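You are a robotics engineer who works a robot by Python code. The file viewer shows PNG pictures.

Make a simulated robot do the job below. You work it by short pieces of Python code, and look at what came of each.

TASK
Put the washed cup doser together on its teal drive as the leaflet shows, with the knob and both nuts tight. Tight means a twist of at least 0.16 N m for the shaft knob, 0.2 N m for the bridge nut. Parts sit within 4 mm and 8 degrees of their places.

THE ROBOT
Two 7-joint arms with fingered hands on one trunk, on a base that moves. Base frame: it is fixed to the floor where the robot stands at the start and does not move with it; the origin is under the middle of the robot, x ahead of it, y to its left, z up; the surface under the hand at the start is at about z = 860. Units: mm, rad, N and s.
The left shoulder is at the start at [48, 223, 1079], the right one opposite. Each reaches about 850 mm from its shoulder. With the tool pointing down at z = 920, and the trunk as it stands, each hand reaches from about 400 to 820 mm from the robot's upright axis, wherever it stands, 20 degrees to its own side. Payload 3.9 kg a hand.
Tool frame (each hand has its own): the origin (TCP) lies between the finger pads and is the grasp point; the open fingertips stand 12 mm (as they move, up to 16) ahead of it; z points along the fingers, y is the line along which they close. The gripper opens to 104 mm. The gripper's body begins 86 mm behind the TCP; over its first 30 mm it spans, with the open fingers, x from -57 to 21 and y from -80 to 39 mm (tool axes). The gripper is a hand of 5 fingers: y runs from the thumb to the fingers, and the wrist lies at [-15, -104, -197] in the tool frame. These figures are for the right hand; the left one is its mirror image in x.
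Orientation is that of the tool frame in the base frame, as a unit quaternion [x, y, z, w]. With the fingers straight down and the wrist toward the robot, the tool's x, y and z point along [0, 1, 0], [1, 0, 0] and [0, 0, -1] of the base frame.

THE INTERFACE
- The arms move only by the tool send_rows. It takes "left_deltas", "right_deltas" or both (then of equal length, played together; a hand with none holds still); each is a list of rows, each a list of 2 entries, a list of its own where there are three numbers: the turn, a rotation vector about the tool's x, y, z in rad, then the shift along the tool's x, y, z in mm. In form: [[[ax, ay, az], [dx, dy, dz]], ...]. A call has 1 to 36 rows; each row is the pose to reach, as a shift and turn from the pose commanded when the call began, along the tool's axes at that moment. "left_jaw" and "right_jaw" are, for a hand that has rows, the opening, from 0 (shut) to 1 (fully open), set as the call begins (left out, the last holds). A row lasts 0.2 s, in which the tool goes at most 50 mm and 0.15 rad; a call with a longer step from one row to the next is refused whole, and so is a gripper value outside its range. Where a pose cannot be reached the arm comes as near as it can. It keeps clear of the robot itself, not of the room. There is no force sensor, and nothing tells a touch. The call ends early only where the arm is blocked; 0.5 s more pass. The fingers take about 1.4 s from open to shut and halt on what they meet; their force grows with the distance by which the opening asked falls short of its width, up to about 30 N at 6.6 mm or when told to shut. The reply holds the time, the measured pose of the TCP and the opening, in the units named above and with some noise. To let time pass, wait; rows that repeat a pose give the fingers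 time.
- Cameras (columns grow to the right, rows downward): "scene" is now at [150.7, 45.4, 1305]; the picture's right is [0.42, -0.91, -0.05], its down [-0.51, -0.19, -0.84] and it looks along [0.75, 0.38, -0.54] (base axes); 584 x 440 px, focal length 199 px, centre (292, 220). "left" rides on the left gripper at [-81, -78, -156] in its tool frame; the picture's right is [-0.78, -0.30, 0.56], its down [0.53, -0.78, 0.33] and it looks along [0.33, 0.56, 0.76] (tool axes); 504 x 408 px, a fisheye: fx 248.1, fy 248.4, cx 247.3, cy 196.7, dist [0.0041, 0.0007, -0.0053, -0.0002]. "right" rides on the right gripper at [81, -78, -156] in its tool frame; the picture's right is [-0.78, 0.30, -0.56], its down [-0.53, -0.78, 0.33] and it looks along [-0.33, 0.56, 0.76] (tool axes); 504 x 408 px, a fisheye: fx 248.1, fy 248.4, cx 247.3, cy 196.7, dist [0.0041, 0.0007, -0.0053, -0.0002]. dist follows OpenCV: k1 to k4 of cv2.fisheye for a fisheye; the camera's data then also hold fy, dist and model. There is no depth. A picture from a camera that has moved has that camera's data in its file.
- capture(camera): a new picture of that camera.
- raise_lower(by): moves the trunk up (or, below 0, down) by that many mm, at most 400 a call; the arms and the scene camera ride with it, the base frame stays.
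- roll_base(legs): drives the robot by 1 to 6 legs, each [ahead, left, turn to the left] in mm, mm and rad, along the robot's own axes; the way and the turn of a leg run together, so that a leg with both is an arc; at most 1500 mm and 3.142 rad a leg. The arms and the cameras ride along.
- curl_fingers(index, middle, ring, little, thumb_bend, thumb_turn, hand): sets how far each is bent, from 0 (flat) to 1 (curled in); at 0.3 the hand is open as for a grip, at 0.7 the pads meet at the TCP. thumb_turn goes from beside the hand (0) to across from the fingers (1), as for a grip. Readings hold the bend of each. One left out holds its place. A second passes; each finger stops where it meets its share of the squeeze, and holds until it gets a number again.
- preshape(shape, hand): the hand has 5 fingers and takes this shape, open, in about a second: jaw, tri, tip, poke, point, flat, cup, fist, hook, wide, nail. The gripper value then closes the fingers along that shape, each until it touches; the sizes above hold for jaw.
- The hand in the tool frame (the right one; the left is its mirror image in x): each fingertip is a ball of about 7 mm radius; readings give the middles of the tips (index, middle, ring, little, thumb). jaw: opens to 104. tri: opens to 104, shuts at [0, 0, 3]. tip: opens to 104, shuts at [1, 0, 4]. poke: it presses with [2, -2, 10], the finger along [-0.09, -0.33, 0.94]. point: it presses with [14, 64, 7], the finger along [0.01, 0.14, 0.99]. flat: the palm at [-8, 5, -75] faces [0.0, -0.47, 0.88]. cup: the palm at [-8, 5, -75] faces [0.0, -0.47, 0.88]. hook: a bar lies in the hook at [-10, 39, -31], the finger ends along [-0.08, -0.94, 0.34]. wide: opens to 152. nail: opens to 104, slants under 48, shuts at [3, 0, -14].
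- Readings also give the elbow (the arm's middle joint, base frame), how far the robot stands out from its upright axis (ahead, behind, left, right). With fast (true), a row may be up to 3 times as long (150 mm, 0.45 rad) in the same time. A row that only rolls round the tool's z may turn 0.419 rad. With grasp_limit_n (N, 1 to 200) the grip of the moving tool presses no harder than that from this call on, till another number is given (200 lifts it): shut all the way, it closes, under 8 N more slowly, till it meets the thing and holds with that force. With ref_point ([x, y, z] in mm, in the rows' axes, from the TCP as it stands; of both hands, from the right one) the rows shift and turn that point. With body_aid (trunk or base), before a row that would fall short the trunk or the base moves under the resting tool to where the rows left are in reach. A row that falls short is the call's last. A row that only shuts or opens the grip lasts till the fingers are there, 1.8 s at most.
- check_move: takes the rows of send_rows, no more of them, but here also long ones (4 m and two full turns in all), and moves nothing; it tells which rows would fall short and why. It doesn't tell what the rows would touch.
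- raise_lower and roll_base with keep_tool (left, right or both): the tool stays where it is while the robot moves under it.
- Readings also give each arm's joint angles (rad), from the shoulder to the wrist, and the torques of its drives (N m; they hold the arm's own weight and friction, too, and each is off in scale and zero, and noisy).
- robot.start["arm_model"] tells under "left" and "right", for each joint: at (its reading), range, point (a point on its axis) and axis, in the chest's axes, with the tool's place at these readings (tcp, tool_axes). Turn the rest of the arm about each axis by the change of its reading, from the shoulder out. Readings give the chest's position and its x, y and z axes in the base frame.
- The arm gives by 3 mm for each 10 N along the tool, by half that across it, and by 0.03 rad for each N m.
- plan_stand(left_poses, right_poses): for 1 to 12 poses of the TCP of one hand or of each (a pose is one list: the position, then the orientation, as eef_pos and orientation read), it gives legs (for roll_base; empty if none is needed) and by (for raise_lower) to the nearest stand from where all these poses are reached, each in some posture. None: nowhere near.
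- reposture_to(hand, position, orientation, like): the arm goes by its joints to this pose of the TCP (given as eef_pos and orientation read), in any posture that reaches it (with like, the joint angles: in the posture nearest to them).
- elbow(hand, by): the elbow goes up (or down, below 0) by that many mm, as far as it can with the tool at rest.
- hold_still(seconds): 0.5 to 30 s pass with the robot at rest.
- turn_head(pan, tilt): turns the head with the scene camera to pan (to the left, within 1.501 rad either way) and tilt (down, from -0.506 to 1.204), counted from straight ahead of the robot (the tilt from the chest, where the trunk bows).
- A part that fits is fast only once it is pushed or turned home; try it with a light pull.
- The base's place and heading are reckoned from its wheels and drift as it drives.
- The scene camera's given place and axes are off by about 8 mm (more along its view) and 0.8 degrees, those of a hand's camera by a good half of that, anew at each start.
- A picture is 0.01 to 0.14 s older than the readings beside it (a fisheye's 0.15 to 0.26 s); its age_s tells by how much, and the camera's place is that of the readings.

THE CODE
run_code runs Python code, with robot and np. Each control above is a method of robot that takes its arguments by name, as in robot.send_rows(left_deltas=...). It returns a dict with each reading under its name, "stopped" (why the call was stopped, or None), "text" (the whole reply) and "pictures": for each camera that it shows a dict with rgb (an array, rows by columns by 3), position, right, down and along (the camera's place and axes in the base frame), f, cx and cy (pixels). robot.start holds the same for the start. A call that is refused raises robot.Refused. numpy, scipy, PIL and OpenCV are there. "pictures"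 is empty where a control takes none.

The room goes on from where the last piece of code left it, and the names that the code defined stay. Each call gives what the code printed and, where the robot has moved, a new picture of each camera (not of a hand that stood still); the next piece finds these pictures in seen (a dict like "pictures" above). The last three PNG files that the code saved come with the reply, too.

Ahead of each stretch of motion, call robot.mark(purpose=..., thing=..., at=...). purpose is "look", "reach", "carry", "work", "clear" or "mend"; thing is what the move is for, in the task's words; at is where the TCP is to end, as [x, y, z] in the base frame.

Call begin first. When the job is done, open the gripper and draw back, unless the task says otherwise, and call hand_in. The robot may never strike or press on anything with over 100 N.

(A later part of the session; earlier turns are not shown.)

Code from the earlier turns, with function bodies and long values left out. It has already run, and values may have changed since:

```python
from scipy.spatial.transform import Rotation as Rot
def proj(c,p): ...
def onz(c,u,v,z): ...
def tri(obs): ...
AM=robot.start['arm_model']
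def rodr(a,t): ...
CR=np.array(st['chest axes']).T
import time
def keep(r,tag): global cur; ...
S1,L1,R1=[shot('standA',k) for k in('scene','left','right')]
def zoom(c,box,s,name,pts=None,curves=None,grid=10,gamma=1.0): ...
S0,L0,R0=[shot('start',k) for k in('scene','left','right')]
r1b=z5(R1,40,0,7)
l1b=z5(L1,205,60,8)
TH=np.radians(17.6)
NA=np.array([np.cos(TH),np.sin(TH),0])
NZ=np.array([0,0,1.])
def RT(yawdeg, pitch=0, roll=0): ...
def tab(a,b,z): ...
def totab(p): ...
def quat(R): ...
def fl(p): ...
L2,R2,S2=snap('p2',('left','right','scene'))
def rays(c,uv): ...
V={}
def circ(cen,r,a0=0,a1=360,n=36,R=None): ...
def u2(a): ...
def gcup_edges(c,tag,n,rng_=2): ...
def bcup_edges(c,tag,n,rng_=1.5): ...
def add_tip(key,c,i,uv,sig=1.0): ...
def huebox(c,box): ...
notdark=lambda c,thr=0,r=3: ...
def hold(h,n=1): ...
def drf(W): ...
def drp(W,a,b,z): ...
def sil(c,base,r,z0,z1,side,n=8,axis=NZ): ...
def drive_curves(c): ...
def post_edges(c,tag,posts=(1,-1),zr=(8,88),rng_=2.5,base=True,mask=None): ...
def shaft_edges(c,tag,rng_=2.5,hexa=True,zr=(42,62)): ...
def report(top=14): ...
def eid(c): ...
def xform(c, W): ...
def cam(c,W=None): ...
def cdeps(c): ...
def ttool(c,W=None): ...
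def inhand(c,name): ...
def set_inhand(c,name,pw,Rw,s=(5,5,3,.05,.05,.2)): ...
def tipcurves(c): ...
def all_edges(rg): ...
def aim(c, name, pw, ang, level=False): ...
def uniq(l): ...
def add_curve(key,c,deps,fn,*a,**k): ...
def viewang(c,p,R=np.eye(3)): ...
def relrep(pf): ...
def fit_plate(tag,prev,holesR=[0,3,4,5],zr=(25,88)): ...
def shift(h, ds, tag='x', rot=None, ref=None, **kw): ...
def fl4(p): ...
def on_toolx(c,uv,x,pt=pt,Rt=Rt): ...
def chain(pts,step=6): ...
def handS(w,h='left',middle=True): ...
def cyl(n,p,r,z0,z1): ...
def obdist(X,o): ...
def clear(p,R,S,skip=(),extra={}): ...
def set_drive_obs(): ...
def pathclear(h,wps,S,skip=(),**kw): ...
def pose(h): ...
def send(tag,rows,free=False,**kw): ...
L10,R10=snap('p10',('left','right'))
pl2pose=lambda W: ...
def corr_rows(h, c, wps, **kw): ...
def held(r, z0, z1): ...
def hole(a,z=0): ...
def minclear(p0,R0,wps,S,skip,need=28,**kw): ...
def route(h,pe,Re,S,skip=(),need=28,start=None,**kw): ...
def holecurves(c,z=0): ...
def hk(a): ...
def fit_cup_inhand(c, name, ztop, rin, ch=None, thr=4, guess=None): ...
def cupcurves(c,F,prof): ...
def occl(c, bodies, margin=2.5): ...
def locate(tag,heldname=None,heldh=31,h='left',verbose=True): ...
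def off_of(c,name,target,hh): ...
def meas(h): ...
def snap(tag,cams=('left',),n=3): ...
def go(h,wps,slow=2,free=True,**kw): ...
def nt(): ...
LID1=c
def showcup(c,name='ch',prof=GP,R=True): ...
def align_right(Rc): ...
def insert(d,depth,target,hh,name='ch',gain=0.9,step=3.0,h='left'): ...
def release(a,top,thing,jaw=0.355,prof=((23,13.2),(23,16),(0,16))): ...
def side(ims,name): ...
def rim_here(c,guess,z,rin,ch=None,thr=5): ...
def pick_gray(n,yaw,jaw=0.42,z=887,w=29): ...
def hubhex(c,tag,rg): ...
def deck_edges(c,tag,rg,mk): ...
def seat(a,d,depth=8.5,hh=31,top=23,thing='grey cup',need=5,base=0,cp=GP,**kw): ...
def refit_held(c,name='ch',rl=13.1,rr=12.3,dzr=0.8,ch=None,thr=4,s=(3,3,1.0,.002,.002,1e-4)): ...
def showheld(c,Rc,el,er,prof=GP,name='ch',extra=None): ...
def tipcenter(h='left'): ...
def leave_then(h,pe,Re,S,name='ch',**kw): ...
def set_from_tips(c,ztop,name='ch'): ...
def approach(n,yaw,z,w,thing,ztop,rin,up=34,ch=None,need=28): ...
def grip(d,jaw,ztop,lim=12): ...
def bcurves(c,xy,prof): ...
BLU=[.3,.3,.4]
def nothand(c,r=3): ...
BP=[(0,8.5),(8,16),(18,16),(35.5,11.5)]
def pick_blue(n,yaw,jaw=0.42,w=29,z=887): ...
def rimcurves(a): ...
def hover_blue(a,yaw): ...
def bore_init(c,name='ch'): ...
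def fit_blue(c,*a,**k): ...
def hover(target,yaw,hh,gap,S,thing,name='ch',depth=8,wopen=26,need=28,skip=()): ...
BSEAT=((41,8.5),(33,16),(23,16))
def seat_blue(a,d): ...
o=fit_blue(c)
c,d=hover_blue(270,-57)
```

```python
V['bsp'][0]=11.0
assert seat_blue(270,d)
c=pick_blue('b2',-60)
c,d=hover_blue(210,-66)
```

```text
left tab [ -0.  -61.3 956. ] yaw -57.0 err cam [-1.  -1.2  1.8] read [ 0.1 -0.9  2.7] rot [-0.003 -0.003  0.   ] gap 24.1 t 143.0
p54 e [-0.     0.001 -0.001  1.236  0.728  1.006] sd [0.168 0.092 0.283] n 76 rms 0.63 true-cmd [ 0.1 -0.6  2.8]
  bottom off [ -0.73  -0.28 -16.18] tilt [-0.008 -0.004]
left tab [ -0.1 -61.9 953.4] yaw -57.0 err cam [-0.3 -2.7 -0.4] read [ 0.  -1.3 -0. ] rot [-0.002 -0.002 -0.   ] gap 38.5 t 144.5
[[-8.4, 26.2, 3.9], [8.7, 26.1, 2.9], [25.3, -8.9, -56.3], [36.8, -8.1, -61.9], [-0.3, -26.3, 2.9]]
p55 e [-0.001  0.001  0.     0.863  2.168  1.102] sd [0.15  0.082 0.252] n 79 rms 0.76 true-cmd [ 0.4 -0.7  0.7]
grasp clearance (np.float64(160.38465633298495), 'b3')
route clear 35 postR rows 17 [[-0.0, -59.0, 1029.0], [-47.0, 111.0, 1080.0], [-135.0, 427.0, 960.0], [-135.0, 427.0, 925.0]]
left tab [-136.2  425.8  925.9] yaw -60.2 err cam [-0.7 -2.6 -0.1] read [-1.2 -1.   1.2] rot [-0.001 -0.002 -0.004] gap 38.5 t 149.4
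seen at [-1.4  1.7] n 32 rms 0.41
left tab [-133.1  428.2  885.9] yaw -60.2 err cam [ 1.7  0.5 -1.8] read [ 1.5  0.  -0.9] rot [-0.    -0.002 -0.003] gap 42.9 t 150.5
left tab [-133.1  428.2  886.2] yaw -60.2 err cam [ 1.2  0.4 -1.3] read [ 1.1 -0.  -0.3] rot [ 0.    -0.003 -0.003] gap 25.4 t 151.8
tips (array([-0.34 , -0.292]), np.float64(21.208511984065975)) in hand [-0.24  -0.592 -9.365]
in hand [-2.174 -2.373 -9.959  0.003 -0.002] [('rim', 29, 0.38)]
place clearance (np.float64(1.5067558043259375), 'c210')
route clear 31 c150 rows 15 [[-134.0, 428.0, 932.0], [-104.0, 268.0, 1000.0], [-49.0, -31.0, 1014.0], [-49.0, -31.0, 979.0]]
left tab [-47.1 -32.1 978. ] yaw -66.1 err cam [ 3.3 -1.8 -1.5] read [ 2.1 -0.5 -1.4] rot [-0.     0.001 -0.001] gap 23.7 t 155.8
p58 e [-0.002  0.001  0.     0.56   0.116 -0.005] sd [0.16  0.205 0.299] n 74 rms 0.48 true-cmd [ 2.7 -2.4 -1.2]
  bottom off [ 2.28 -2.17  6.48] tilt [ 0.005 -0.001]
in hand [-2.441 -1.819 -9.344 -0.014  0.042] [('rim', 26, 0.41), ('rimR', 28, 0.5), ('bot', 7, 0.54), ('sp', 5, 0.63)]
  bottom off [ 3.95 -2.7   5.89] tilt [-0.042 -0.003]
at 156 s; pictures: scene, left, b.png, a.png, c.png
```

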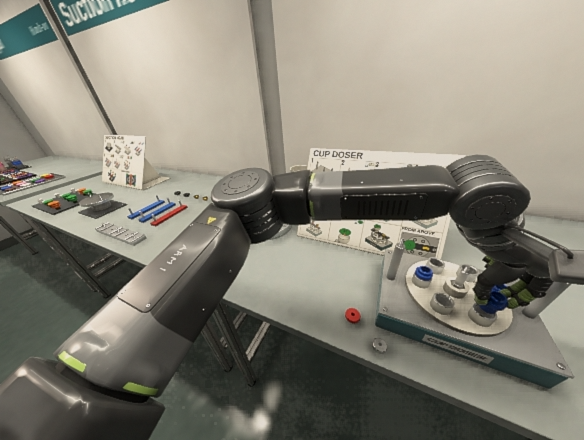

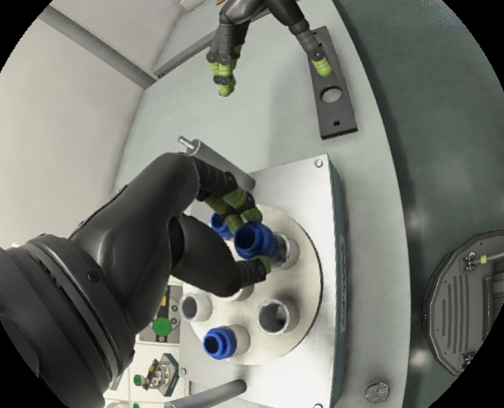

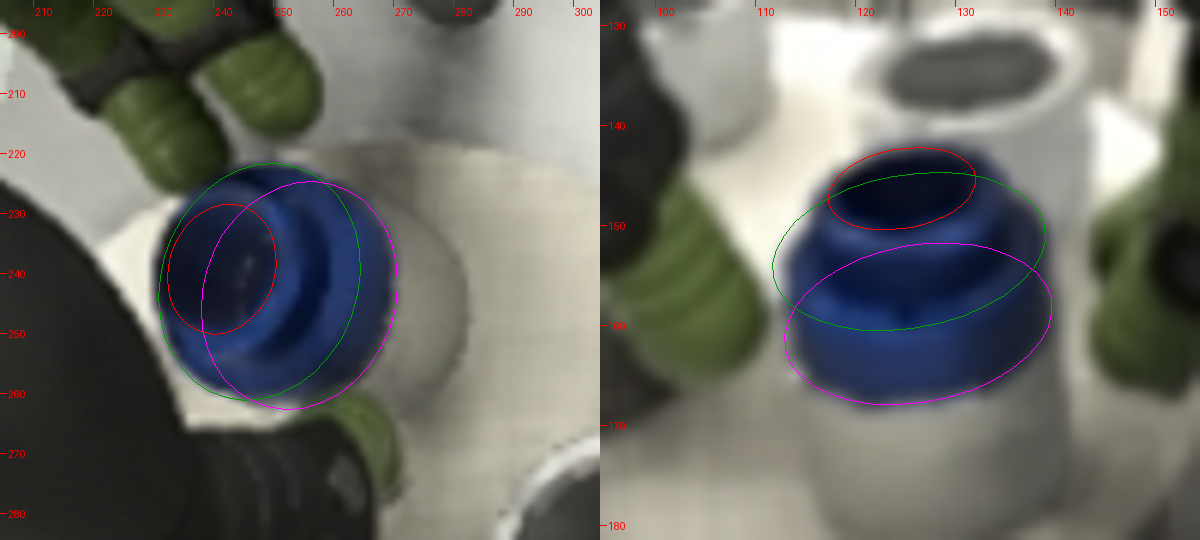

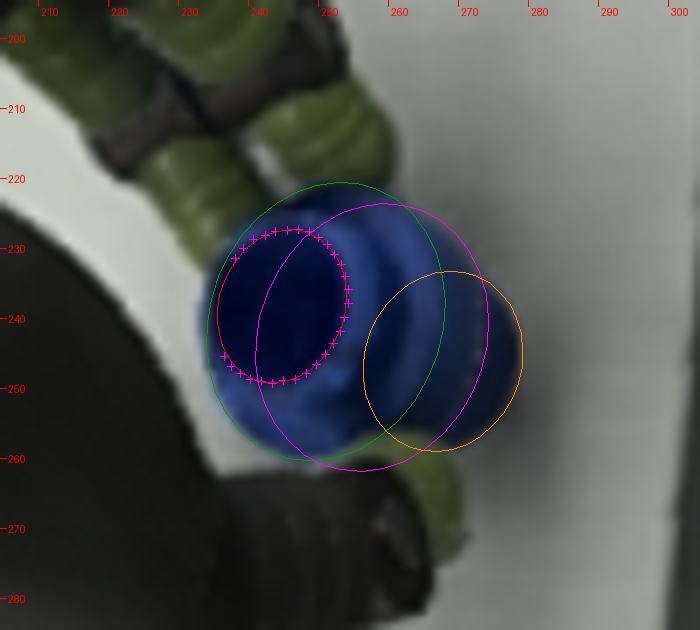

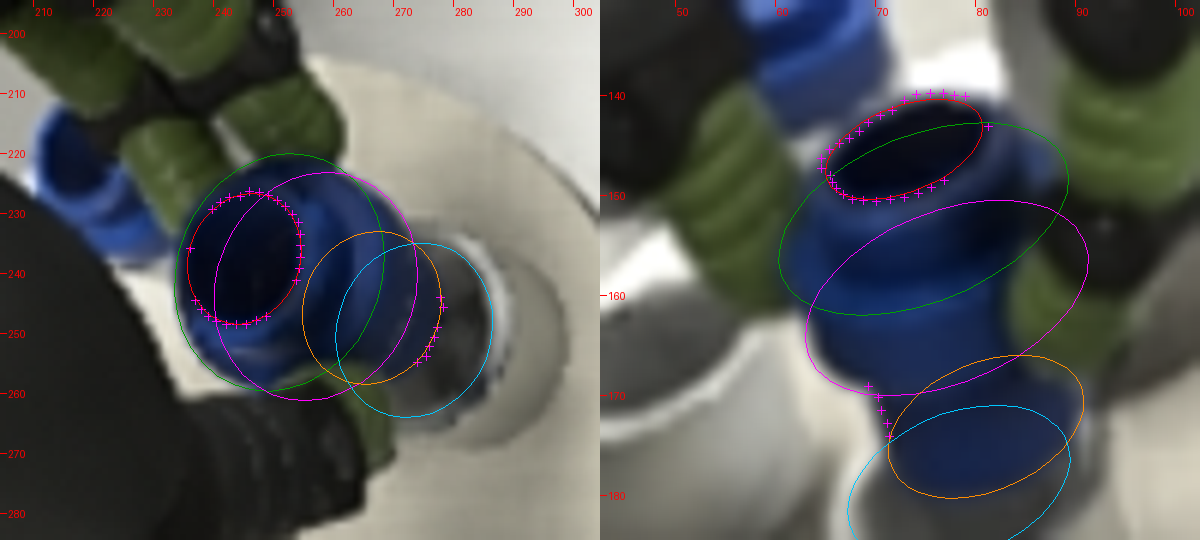

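```python
def closer(d,target,hh,gap=2.5,gain=0.7,name='ch',h='left'):
    mv=-d*[gain,gain,0]-NZ*max(d[2]-gap,0)
    shift(h,[mv*[.8,.8,.5],mv]);c=locate(nt(),name,hh,h);return c,off_of(c,name,target,hh)
c,d=closer(d,hole(210,23),35.5,3)
o=fit_blue(c,(1,1,1,.02,.02,1e-4),right=True);d=off_of(c,'ch',hole(210,23),35.5);showheld(c,*o,prof=BP,extra=rimcurves(210))
if np.hypot(*d[:2])<2.5: seat_blue(210,d)
```

```text
left tab [-50.7 -28.9 975.4] yaw -66.1 err cam [ 1.1 -0.6 -1.4] read [ 0.5  0.7 -0.6] rot [-0.001  0.001 -0.001] gap 23.7 t 157.3
p59 e [-0.001  0.    -0.     0.644  0.872 -0.456] sd [0.155 0.207 0.293] n 74 rms 0.48 true-cmd [ 1.7 -0.2 -1.8]
  bottom off [0.23 1.31 2.35] tilt [-0.042 -0.003]
in hand [-2.286 -1.717 -9.006 -0.004  0.043] [('rim', 31, 0.4), ('rimR', 26, 0.48), ('bot', 8, 0.3), ('sp', 5, 0.61)]
  bottom off [0.32 1.63 2.01] tilt [-0.039 -0.013]
left tab [-51.9 -30.8 956.7] yaw -66.0 err cam [-0.3 -1.  -0.2] read [-0.1 -0.1  0.8] rot [-0.002  0.001  0.001] gap 23.2 t 159.4
p60 e [0.001 0.    0.001 1.494 0.675 0.792] sd [0.151 0.19  0.276] n 67 rms 0.48 true-cmd [ 1.  -0.6  0.6]
  bottom off [ -0.66  -0.23 -15.58] tilt [-0.039 -0.013]
left tab [-52.2 -30.8 956.8] yaw -66.0 err cam [-0.7 -1.1 -0.1] read [-0.4 -0.2  0.9] rot [-0.002  0.001 -0.   ] gap 36.1 t 160.9
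[[-9.6, 25.7, 4.2], [8.5, 25.1, 4.0], [25.2, -6.7, -57.5], [36.1, -8.6, -62.0], [0.3, -27.2, 2.6]]
p61 e [0.001 0.    0.001 1.53  0.58  0.43 ] sd [0.151 0.19  0.275] n 67 rms 0.55 true-cmd [ 0.7 -0.7  0.3]
at 161 s; pictures: scene, left, c.png, b.png
```

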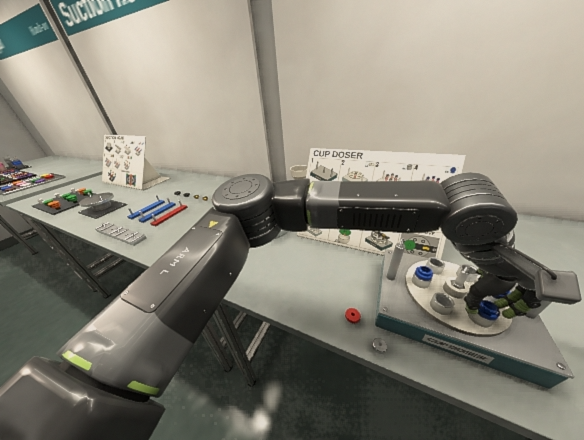

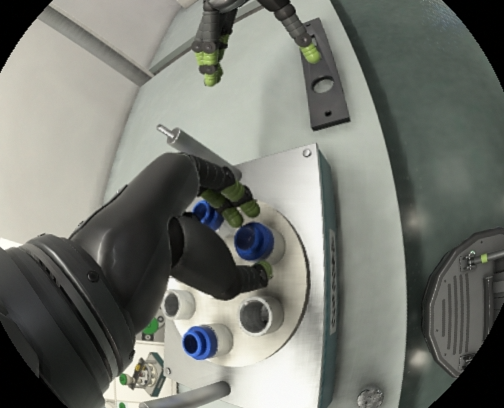

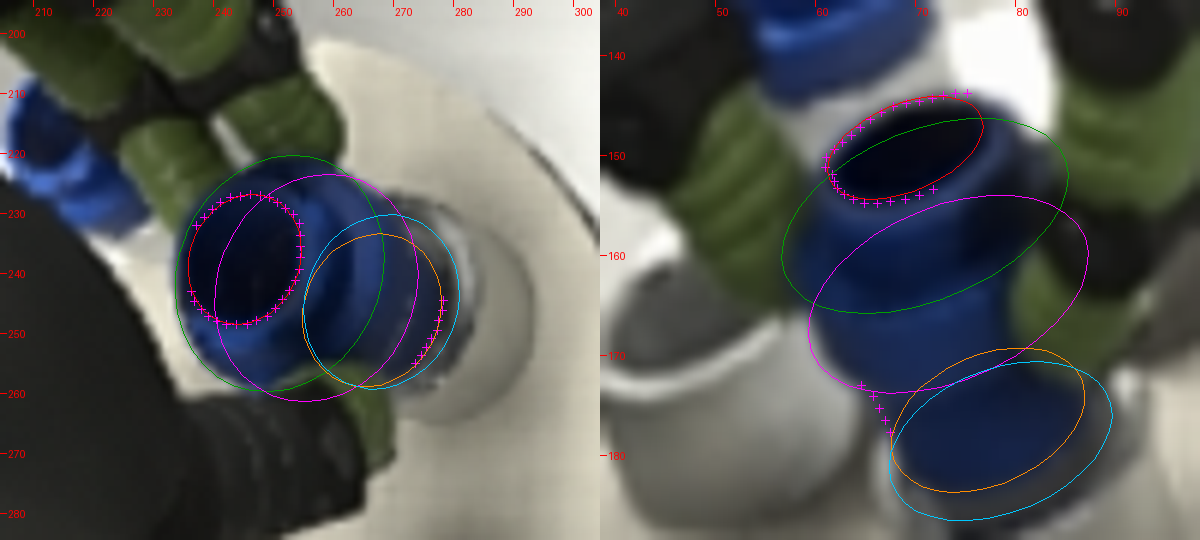

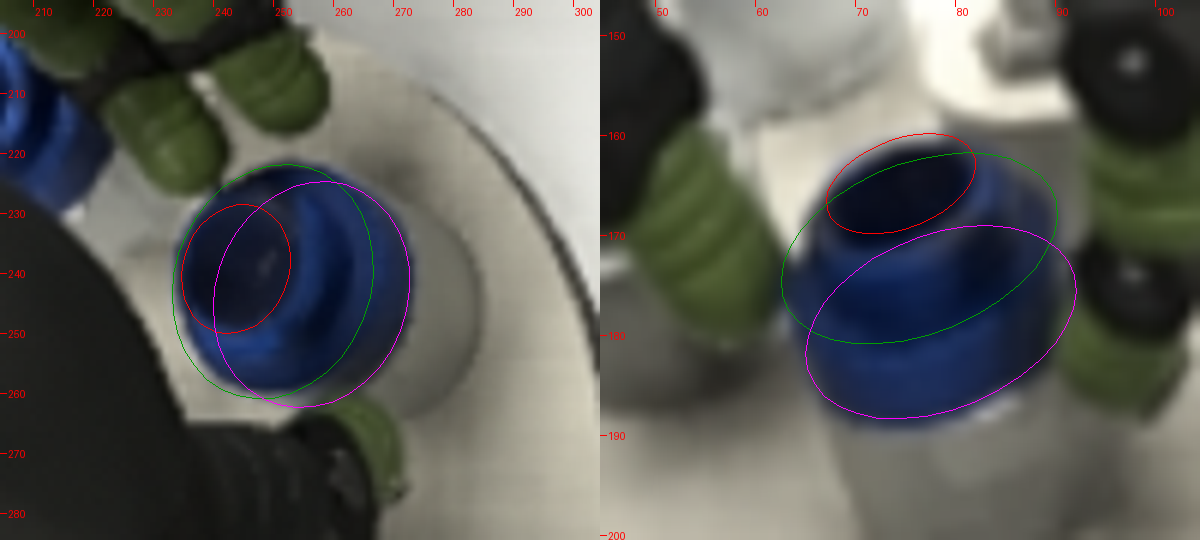

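```python
c=pick_blue('b3',-80,jaw=0.40,w=28);LID4=c
c,d=hover_blue(150,-62)
```

```text
grasp clearance (np.float64(12.824792055555797), 'tray')
route clear 29 c210 rows 19 [[-54.0, -30.0, 1001.0], [-94.0, 179.0, 1040.0], [31.0, 568.0, 960.0], [31.0, 568.0, 925.0]]
left tab [ 27.8 567.6 924.2] yaw -79.6 err cam [-3.1 -1.  -0.1] read [-2.8 -0.9 -1. ] rot [ 0.003 -0.003  0.006] gap 36.1 t 166.4
seen at [-0.7  1.1] n 30 rms 0.56
left tab [ 30.8 569.1 887.2] yaw -79.7 err cam [-0.2 -0.7  0.1] read [-1.7  0.6  0.2] rot [ 0.001 -0.001  0.004] gap 39.7 t 167.6
left tab [ 30.7 569.4 887.4] yaw -79.6 err cam [-0.1 -0.5  0.2] read [-1.5  0.8  0.4] rot [ 0.001 -0.002  0.004] gap 25.0 t 168.7
tips (array([ 1.952, -0.27 ]), np.float64(20.78834603392818)) in hand [ 2.052 -0.57  -8.17 ]
in hand [-1.295 -5.674 -8.402 -0.001 -0.004] [('rim', 8, 2.12)]
place clearance (np.float64(0.6336917946604625), 'c150')
route clear 33 c150 rows 18 [[32.0, 569.0, 932.0], [-91.0, 216.0, 1040.0], [-49.0, 26.0, 1016.0], [-49.0, 26.0, 981.0]]
left tab [-48.7  27.3 981.8] yaw -62.1 err cam [-1.4 -0.2 -0.5] read [0.2 1.4 1.2] rot [ 0.001  0.002 -0.002] gap 23.8 t 174.0
p64 e [ 0.     0.001 -0.001  2.11   0.58   0.11 ] sd [0.132 0.166 0.271] n 112 rms 0.72 true-cmd [ 0.8 -0.1 -0.6]
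  bottom off [-0.06  0.82  7.58] tilt [0.004 0.   ]
in hand [ 0.754 -0.857 -7.79  -0.003 -0.009] [('rim', 31, 0.46), ('rimR', 33, 0.36), ('bot', 8, 0.52), ('sp', 5, 0.22)]
  bottom off [ 3.89 -2.63  6.96] tilt [0.008 0.005]
at 174 s; pictures: scene, left, a.png, c.png
```

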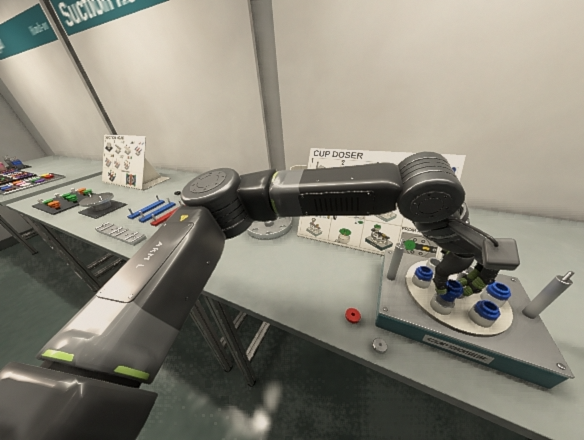

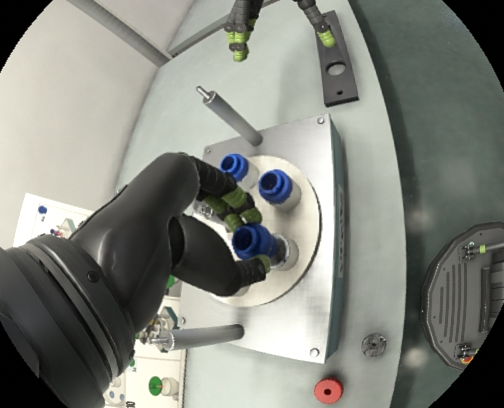

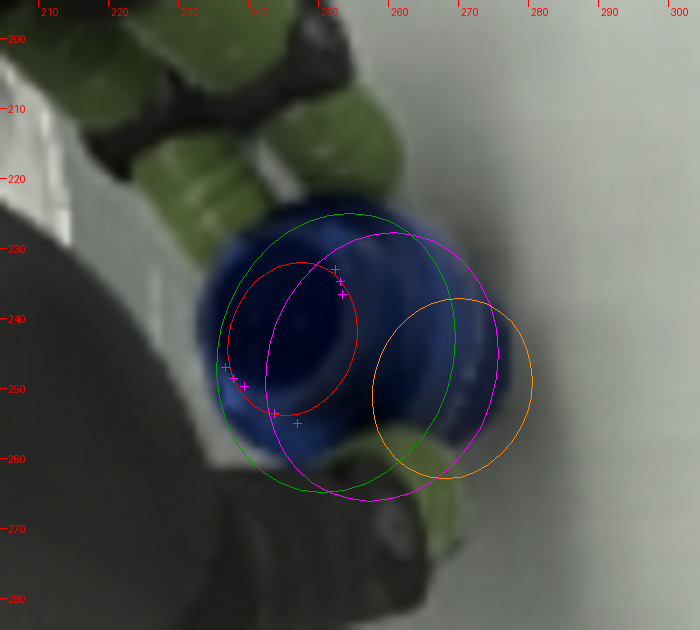

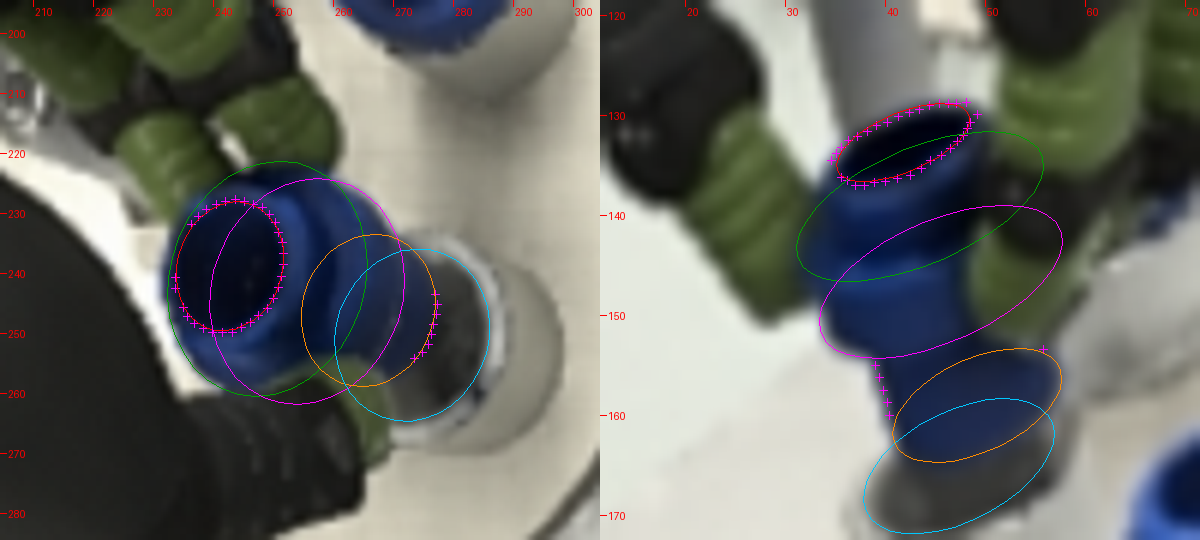

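```python
seat_blue(150,d*[1.08,1.08,1])
zoom(LID1,(20,100,160,260),7,'a.png',gamma=0.8);zoom(LID4,(0,60,220,408),3,'c.png',gamma=0.8)
```

```text
left tab [-53.1  30.3 955.9] yaw -62.2 err cam [-0.7 -0.1 -0.4] read [-0.8  1.4 -0.3] rot [-0.001  0.002 -0.002] gap 23.2 t 176.1
p65 e [ 0.002 -0.001 -0.001  1.502  0.637  0.866] sd [0.123 0.136 0.243] n 116 rms 0.87 true-cmd [0.9 0.2 0.4]
  bottom off [  0.25   0.2  -16.93] tilt [0.007 0.007]
left tab [-53.   30.3 956.1] yaw -62.1 err cam [-0.6  0.  -0.3] read [-0.7  1.5 -0.1] rot [-0.001  0.002 -0.002] gap 37.1 t 177.7
[[-8.8, 26.4, 4.6], [8.9, 25.4, 4.4], [24.9, -6.1, -56.7], [37.5, -7.9, -63.7], [1.1, -27.8, 2.9]]
p66 e [ 0.002 -0.001 -0.     1.222  0.406  0.138] sd [0.123 0.138 0.244] n 116 rms 0.74 true-cmd [ 0.7  0.2 -0.2]
at 178 s; pictures: scene, left, b.png, a.png, c.png
```

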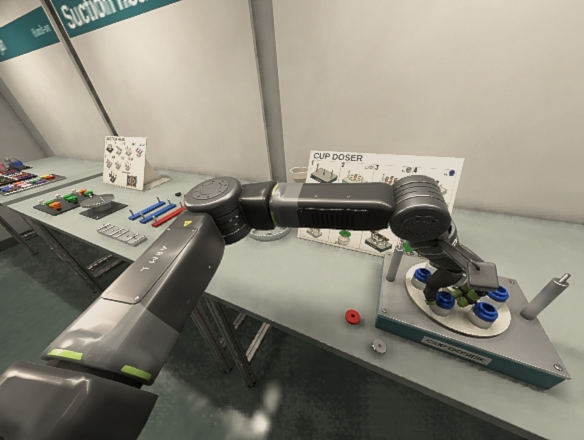

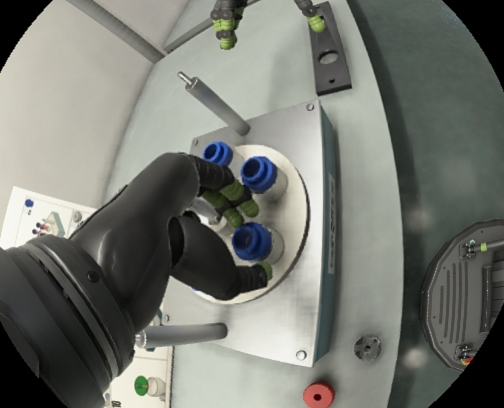

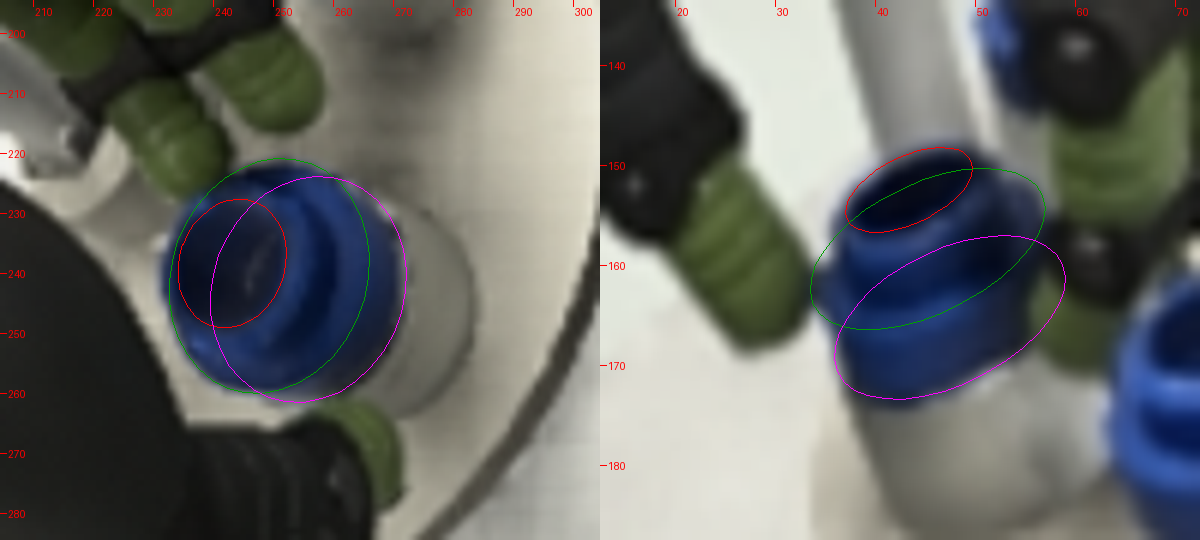

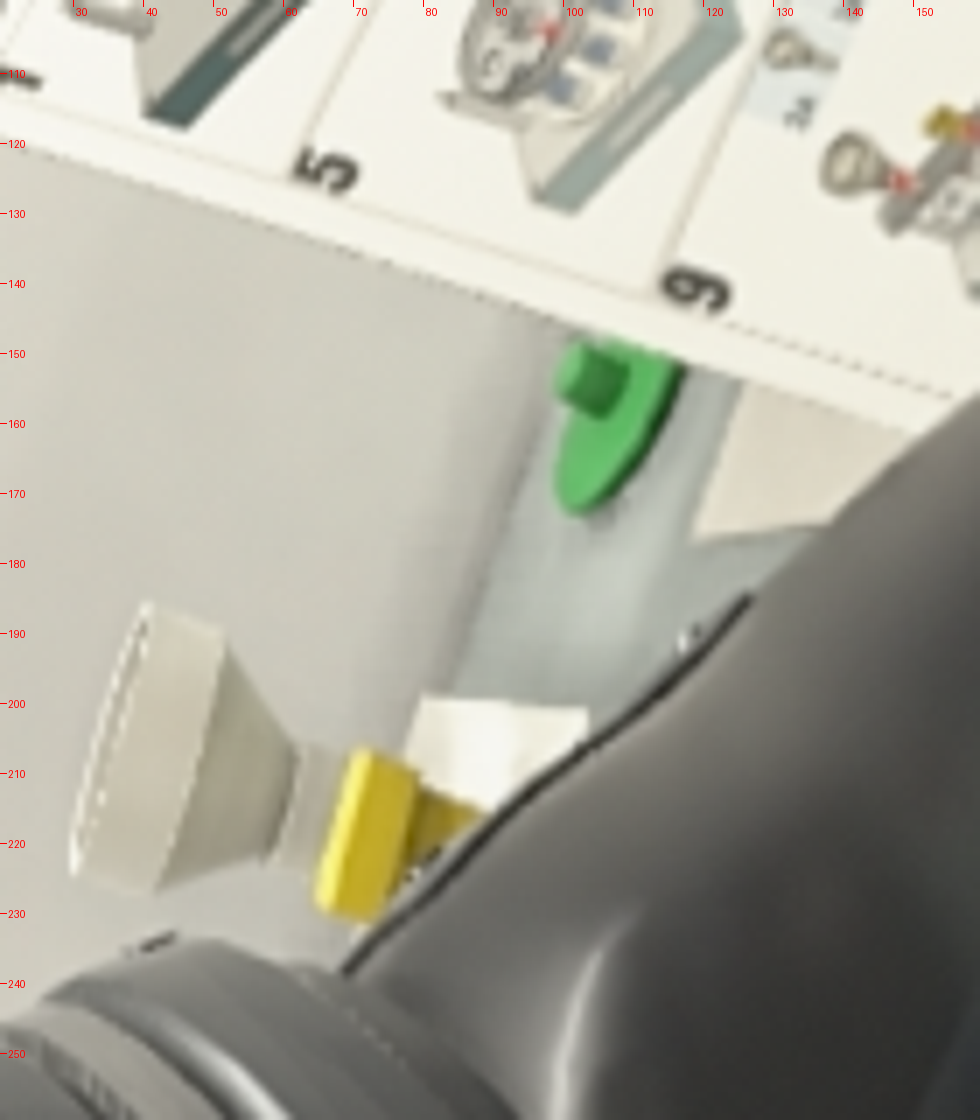

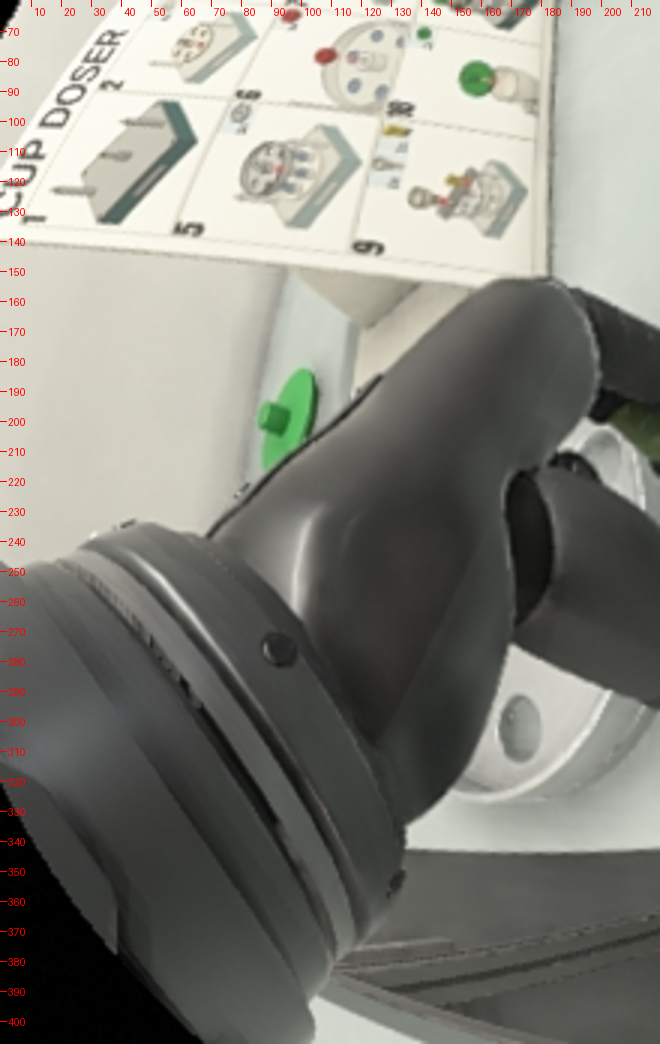

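```python
def tr(*o): 
    p,e=tri([(cam(c),u,v) for c,u,v in o]);return p,e
p,e=tr((LID1,100.8,153),(LID4,85.3,198.7));print('lid knob',totab(p),e);V['p_lid']=p
for n in('b5','b6','tray','nut2','hop','yel','red','nut1','leafTL','leafBL'):print(n,totab(V['p_'+n]).round(1))
print('wall foot',totab(onz(cam(LID1),90,175,860)),totab(onz(cam(LID4),86,160,860)),totab(onz(cam(R2),185,85,860)))
print('stand foot corner',totab(onz(cam(LID1),118.5,177,861)),totab(onz(cam(R2),194,113,861)))
print('table back-left',totab(onz(cam(R1),40+752/7,137/7,860)),totab(onz(cam(L1),205+118/8,60+425/8,860)))
print('table left edge',totab(onz(cam(L1),205+385/8,60+1115/8,860)),totab(onz(cam(L1),285.5,287,860)))
print('rack',[totab(tr(r1b(*a),l1b(*b))[0]).round() for a,b in(((545,368),(340,597)),((750,498),(558,455)))])
print('robot',totab([*cur['robot x, y, heading'][:2],0]),cur['stands out'])
zoom(S1,(230,0,330,230),5,'a.png');zoom(L1,(0,0,300,200),4,'b.png')
```

```text
lid knob [428.078 358.293 886.999] [array([-0.7, -0.4]), array([0.8, 0.3])]
b5 [308.3 612.5 894.3]
b6 [357.1 610.2 896.6]
tray [155.  541.4 887.4]
nut2 [448.7 608.5 871.9]
hop [420.2 521.2 996.9]
yel [328.6 522.8 933.4]
red [-97.4 181.  874.8]
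nut1 [-139.9  122.3  874.9]
leafTL [ 276.4  412.2 1124.5]
leafBL [131.5 413.5 861.7]
wall foot [544.092 397.261 860.   ] [598.594 130.416 860.   ] [505.972 116.156 860.   ]
stand foot corner [319.018 416.539 861.   ] [324.798  -1.937 861.   ]
table back-left [526.417 641.798 860.   ] [521.497 645.804 860.   ]
table left edge [ 91.943 647.246 860.   ] [-170.364  650.731  860.   ]
rack [array([297., 576., 881.]), array([286., 471., 888.])]
robot [-512.943  135.836    0.   ] [529.0, 414.0, 343.0, 614.0]
at 178 s; pictures: a.png, b.png
```

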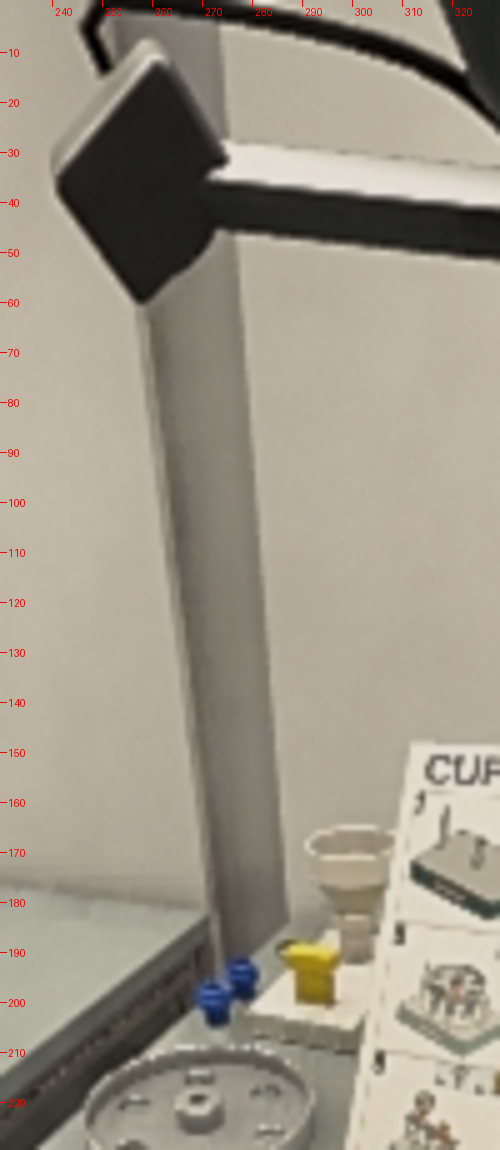

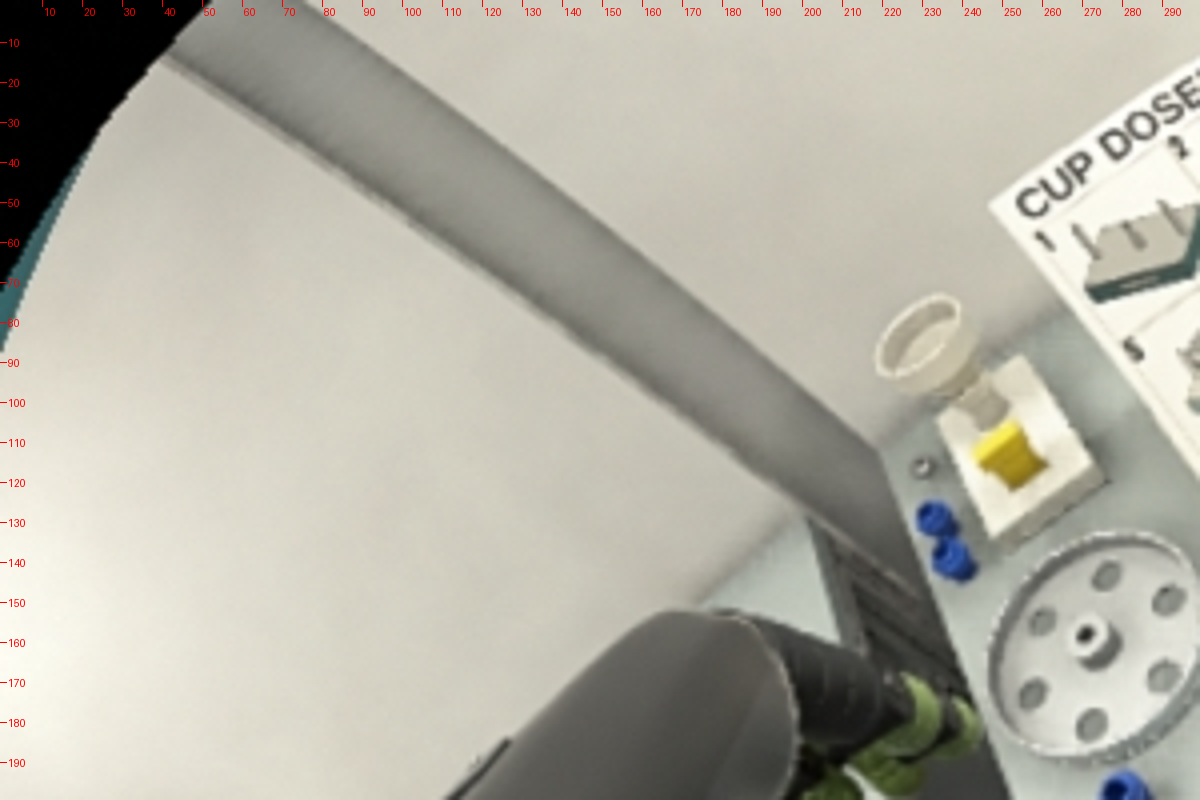

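```python
def vline(obs):
    A=[];b=[]
    for c_,u,v in obs:
        cc=cam(c_);d=rays(cc,(u,v))[0][:2];n=np.array([-d[1],d[0]])/np.linalg.norm(d);A.append(n);b.append(n@cc['position'][:2])
    return totab(np.r_[np.linalg.lstsq(np.array(A),np.array(b),rcond=None)[0],0]).round()
print('back edge',vline([(S1,286.5,182),(S1,276.5,50),(L1,218,112),(L1,77,0),(R1,147.5,19),(R1,155,0)]))
print('front right',vline([(S1,273.5,185),(S1,261,65),(L1,201,122),(L1,42,11),(R1,122,28),(R1,131,0)]))
print('table front',[totab(onz(cam(L10),*uv,860)).round() for uv in((352,100),(330,240),(280,385))])
for zz in(150,250,350):print('base',zz,[(totab(onz(cam(L10),*uv,zz))-totab([*cur['robot x, y, heading'][:2],0])).round() for uv in((405,262),(470,183),(475,343))])
def P_(p,R): return fl(p)+quat(R)
G={'b5':P_(tab(308,612,887),RT(20)),'b6':P_(tab(357,610,887),RT(20)),'tray':P_(tab(155,541,885),RT(0)),'nut2':P_(tab(449,608,880),RT(10)),'hop':P_(tab(420,521,985),RT(0)),'yel':P_(tab(329,523,930),RT(0)),'lid':P_(tab(428,358,885),RT(-30)),
 'h30':P_(hole(30,33),RT(-55)),'h330':P_(hole(330,33),RT(-55)),'mid':P_(tab(0,0,1080),RT(-40))}
for ks in(['b5'],['b6'],['tray'],['nut2'],['hop'],['lid'],['b5','b6','h30','h330'],['b5','b6','h30','h330','tray','mid'],['hop','yel','mid'],['nut2','mid'],['lid','mid']):
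    r=robot.plan_stand(left_poses=[G[k] for k in ks]);print(ks,r.get('text'))
```

```text
back edge [523. 645.   0.]
front right [515. 724.   0.]
table front [array([-177.,   62.,  860.]), array([-177.,  218.,  860.]), array([-172.,  364.,  860.])]
base 150 [array([257.,  22., 150.]), array([  28., -294.,  150.]), array([-86., 261., 150.])]
base 250 [array([258.,  32., 250.]), array([  54., -250.,  250.]), array([-48., 245., 250.])]
base 350 [array([259.,  41., 350.]), array([  80., -206.,  350.]), array([-10., 229., 350.])]
['b5'] legs: [[225.0, 0.0, 0.0]]
by: 0.0
['b6'] legs: [[225.0, 150.0, 0.0]]
by: 0.0
['tray'] legs: [[75.0, 0.0, 0.0]]
by: 0.0
['nut2'] legs: [[225.0, 150.0, 0.0], [0.0, 0.0, -0.524]]
by: 0.0
['hop'] legs: [[225.0, 75.0, 0.0], [0.0, 0.0, -0.524]]
by: 0.0
['lid'] legs: [[225.0, 0.0, 0.0], [0.0, 0.0, -0.524]]
by: 0.0
['b5', 'b6', 'h30', 'h330'] legs: [[225.0, 75.0, 0.0]]
by: 0.0
['b5', 'b6', 'h30', 'h330', 'tray', 'mid'] legs: [[225.0, 75.0, 0.0]]
by: 0.0
['hop', 'yel', 'mid'] legs: [[225.0, 150.0, 0.0], [0.0, 0.0, -0.262]]
by: 0.0
['nut2', 'mid'] legs: [[225.0, 150.0, 0.0], [0.0, 0.0, -0.524]]
by: 0.0
['lid', 'mid'] legs: [[225.0, 0.0, 0.0], [0.0, 0.0, -0.524]]
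by: 0.0
at 178 s; pictures: scene
```

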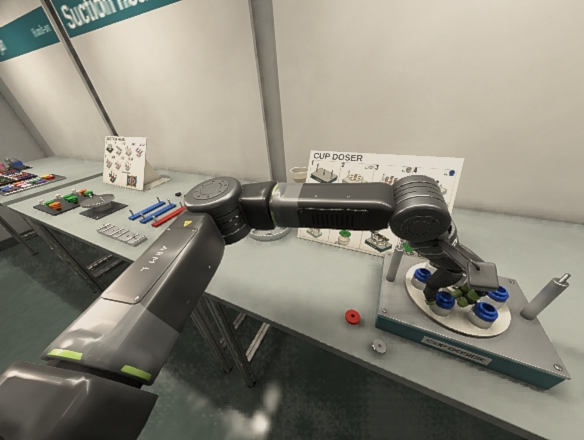

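```python
print('bridge',[totab(onz(cam(R2),*uv,867)).round() for uv in((199.5,298.5),(183,343),(205,324.5),(261,343),(363,363))],totab(onz(cam(S0),498,314,867)).round(),totab(onz(cam(S0),484,294,867)).round())
CP0=np.array([7.8,5.0,1082.4]);CR0=CR.copy()
def fkf(h,q):
    m=KM[h];Rm=np.eye(3);t=np.zeros(3);pts=np.empty((7,3));axs=np.empty((7,3))
    d=q-m['at'];s=np.sin(d);c=1-np.cos(d)
    for i in range(7):
        p=m['point'][i];pts[i]=Rm@p+t;axs[i]=Rm@m['axis'][i]
        Ri=I3+s[i]*m['K'][i]+c[i]*m['K2'][i];t=Rm@(p-Ri@p)+t;Rm=Rm@Ri
    return Rm@m['tcp']+t,Rm@m['TA'],pts,axs
I3=np.eye(3);KM={}
for h in AM:
    ax=np.array(AM[h]['axis']);ax/=np.linalg.norm(ax,axis=1)[:,None];K=np.array([[[0,-a[2],a[1]],[a[2],0,-a[0]],[-a[1],a[0],0]] for a in ax])
    KM[h]=dict(at=np.array(AM[h]['at']),point=np.array(AM[h]['point']),axis=ax,K=K,K2=K@K,tcp=np.array(AM[h]['tcp']),TA=np.array(AM[h]['tool_axes']).T,rg=np.array(AM[h]['range']))
def ikf(h,p,Rt,q0,it=40,mg=0.06):
    q=np.array(q0,float);lo=KM[h]['rg'][:,0]+mg;hi=KM[h]['rg'][:,1]-mg
    for _ in range(it):
        pos,Rc,pts,axs=fkf(h,q);E=Rt@Rc.T;w_=0.5*np.array([E[2,1]-E[1,2],E[0,2]-E[2,0],E[1,0]-E[0,1]])
        if np.trace(E)<1:w_=Rot.from_matrix(E).as_rotvec()
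        e=np.r_[(p-pos)/300,w_]
        if e@e<4e-6:break
        r_=(pos-pts)/300;J=np.vstack([axs[:,1]*r_[:,2]-axs[:,2]*r_[:,1],axs[:,2]*r_[:,0]-axs[:,0]*r_[:,2],axs[:,0]*r_[:,1]-axs[:,1]*r_[:,0],axs.T]);w=np.ones(7)
        for k in range(3):
            Jw=J*w;dq=w*(Jw.T@np.linalg.solve(Jw@Jw.T+1e-3*np.eye(6),e));bad=((q<=lo)&(dq<0))|((q>=hi)&(dq>0))
            if not bad.any():break
            w[bad]=0
        n=np.abs(dq).max();q=np.clip(q+dq*min(1,0.3/max(n,1e-9)),lo,hi)
    return q,np.sqrt(e@e),pts
SEED={'left':[np.array([1.6,.6,-1.2,1.7,1.1,-1.4,.7]),np.array([1.2,.9,-.6,1.0,1.3,-1.,.3])],'right':[np.array([1.5,.9,-1.,1.8,-1.7,1.3,-2.5]),np.array([1.8,1.3,-1.5,2.,-1.5,.8,-2.6])],'rightN':[np.array([1.6,.6,-1.2,1.7,1.1,-1.4,.7]),np.array([1.2,1.3,-.8,1.7,1.8,-1.,-.4])]}
def standik(st_,h,p,R,dz=0,seed=None):
    Rb=rodr(NZ,TH+np.radians(st_[2]));cp=tab(st_[0],st_[1],dz)+Rb@CP0;cr=Rb@CR0;hh=h.rstrip('N')
    for s_ in(SEED[h] if seed is None else[seed]):
        q,e,pts=ikf(hh,cr.T@(p-cp),cr.T@R,s_)
        if e<4e-3:return q,(cr@pts.T).T+cp
    return None
def yawset(st_,h,p,ys=range(-150,121,15),dz=0,pitch=0):
    ok=[y for y in ys if standik(st_,h,p,RT(y,pitch),dz) is not None]
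    return (min(ok),max(ok),len(ok)) if ok else None
t0=time.time()
PL={'b5':tab(308,612,887),'b6':tab(357,610,887),'nut2':tab(449,608,880),'hop':tab(420,521,985),'lid':tab(428,358,885),'h30':hole(30,33),'h330':hole(330,33),'shaft':tab(0,0,1000),'postL':tab(0,118,1035),'postR':tab(0,-118,1035),'red':tab(-97,181,875),'nut1':tab(-140,122,875)}
for st_ in[(-320,290,-30),(-350,330,-35),(-380,350,-45),(-310,260,-20)]:
    print(st_,{k:yawset(st_,'left',p) for k,p in PL.items()})
print(time.time()-t0)
```

```text
bridge [array([ -83., -190.,  867.]), array([-134., -192.,  867.]), array([-108., -205.,  867.]), array([-109., -264.,  867.]), array([-109., -383.,  867.])] [-133. -458.  867.] [ -83. -462.  867.]
(-320, 290, -30) {'b5': (-150, 120, 19), 'b6': (-105, 120, 16), 'nut2': (-60, 105, 12), 'hop': (-90, 105, 14), 'lid': (-90, 90, 13), 'h30': (-150, 75, 16), 'h330': (-150, 30, 13), 'shaft': (-150, 45, 14), 'postL': (-150, 75, 16), 'postR': (-150, -30, 9), 'red': (-150, 15, 3), 'nut1': (-150, 0, 8)}
(-350, 330, -35) {'b5': (-150, 120, 19), 'b6': (-105, 120, 16), 'nut2': (-60, 90, 11), 'hop': (-75, 105, 13), 'lid': (-90, 75, 12), 'h30': (-150, 75, 16), 'h330': (-150, 30, 13), 'shaft': (-150, 45, 14), 'postL': (-150, 75, 16), 'postR': (-135, -30, 8), 'red': (-150, 30, 7), 'nut1': (-150, 15, 12)}
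(-380, 350, -45) {'b5': (-135, 120, 18), 'b6': (-105, 120, 16), 'nut2': (-45, 90, 10), 'hop': (-75, 105, 13), 'lid': (-90, 75, 12), 'h30': (-150, 75, 16), 'h330': (-150, 60, 15), 'shaft': (-150, 60, 15), 'postL': (-150, 120, 17), 'postR': (-135, 0, 10), 'red': (-150, 120, 10), 'nut1': (-150, 120, 14)}
(-310, 260, -20) {'b5': (-135, 120, 18), 'b6': (-90, 120, 15), 'nut2': (-45, 90, 10), 'hop': (-75, 105, 13), 'lid': (-90, 75, 12), 'h30': (-150, 60, 15), 'h330': (-150, 15, 12), 'shaft': (-150, 15, 12), 'postL': (-150, 90, 17), 'postR': (-135, -45, 7), 'red': (-150, 0, 3), 'nut1': (-150, -15, 7)}
16.399500608444214
at 178 s; pictures: none, as the robot has not moved
```

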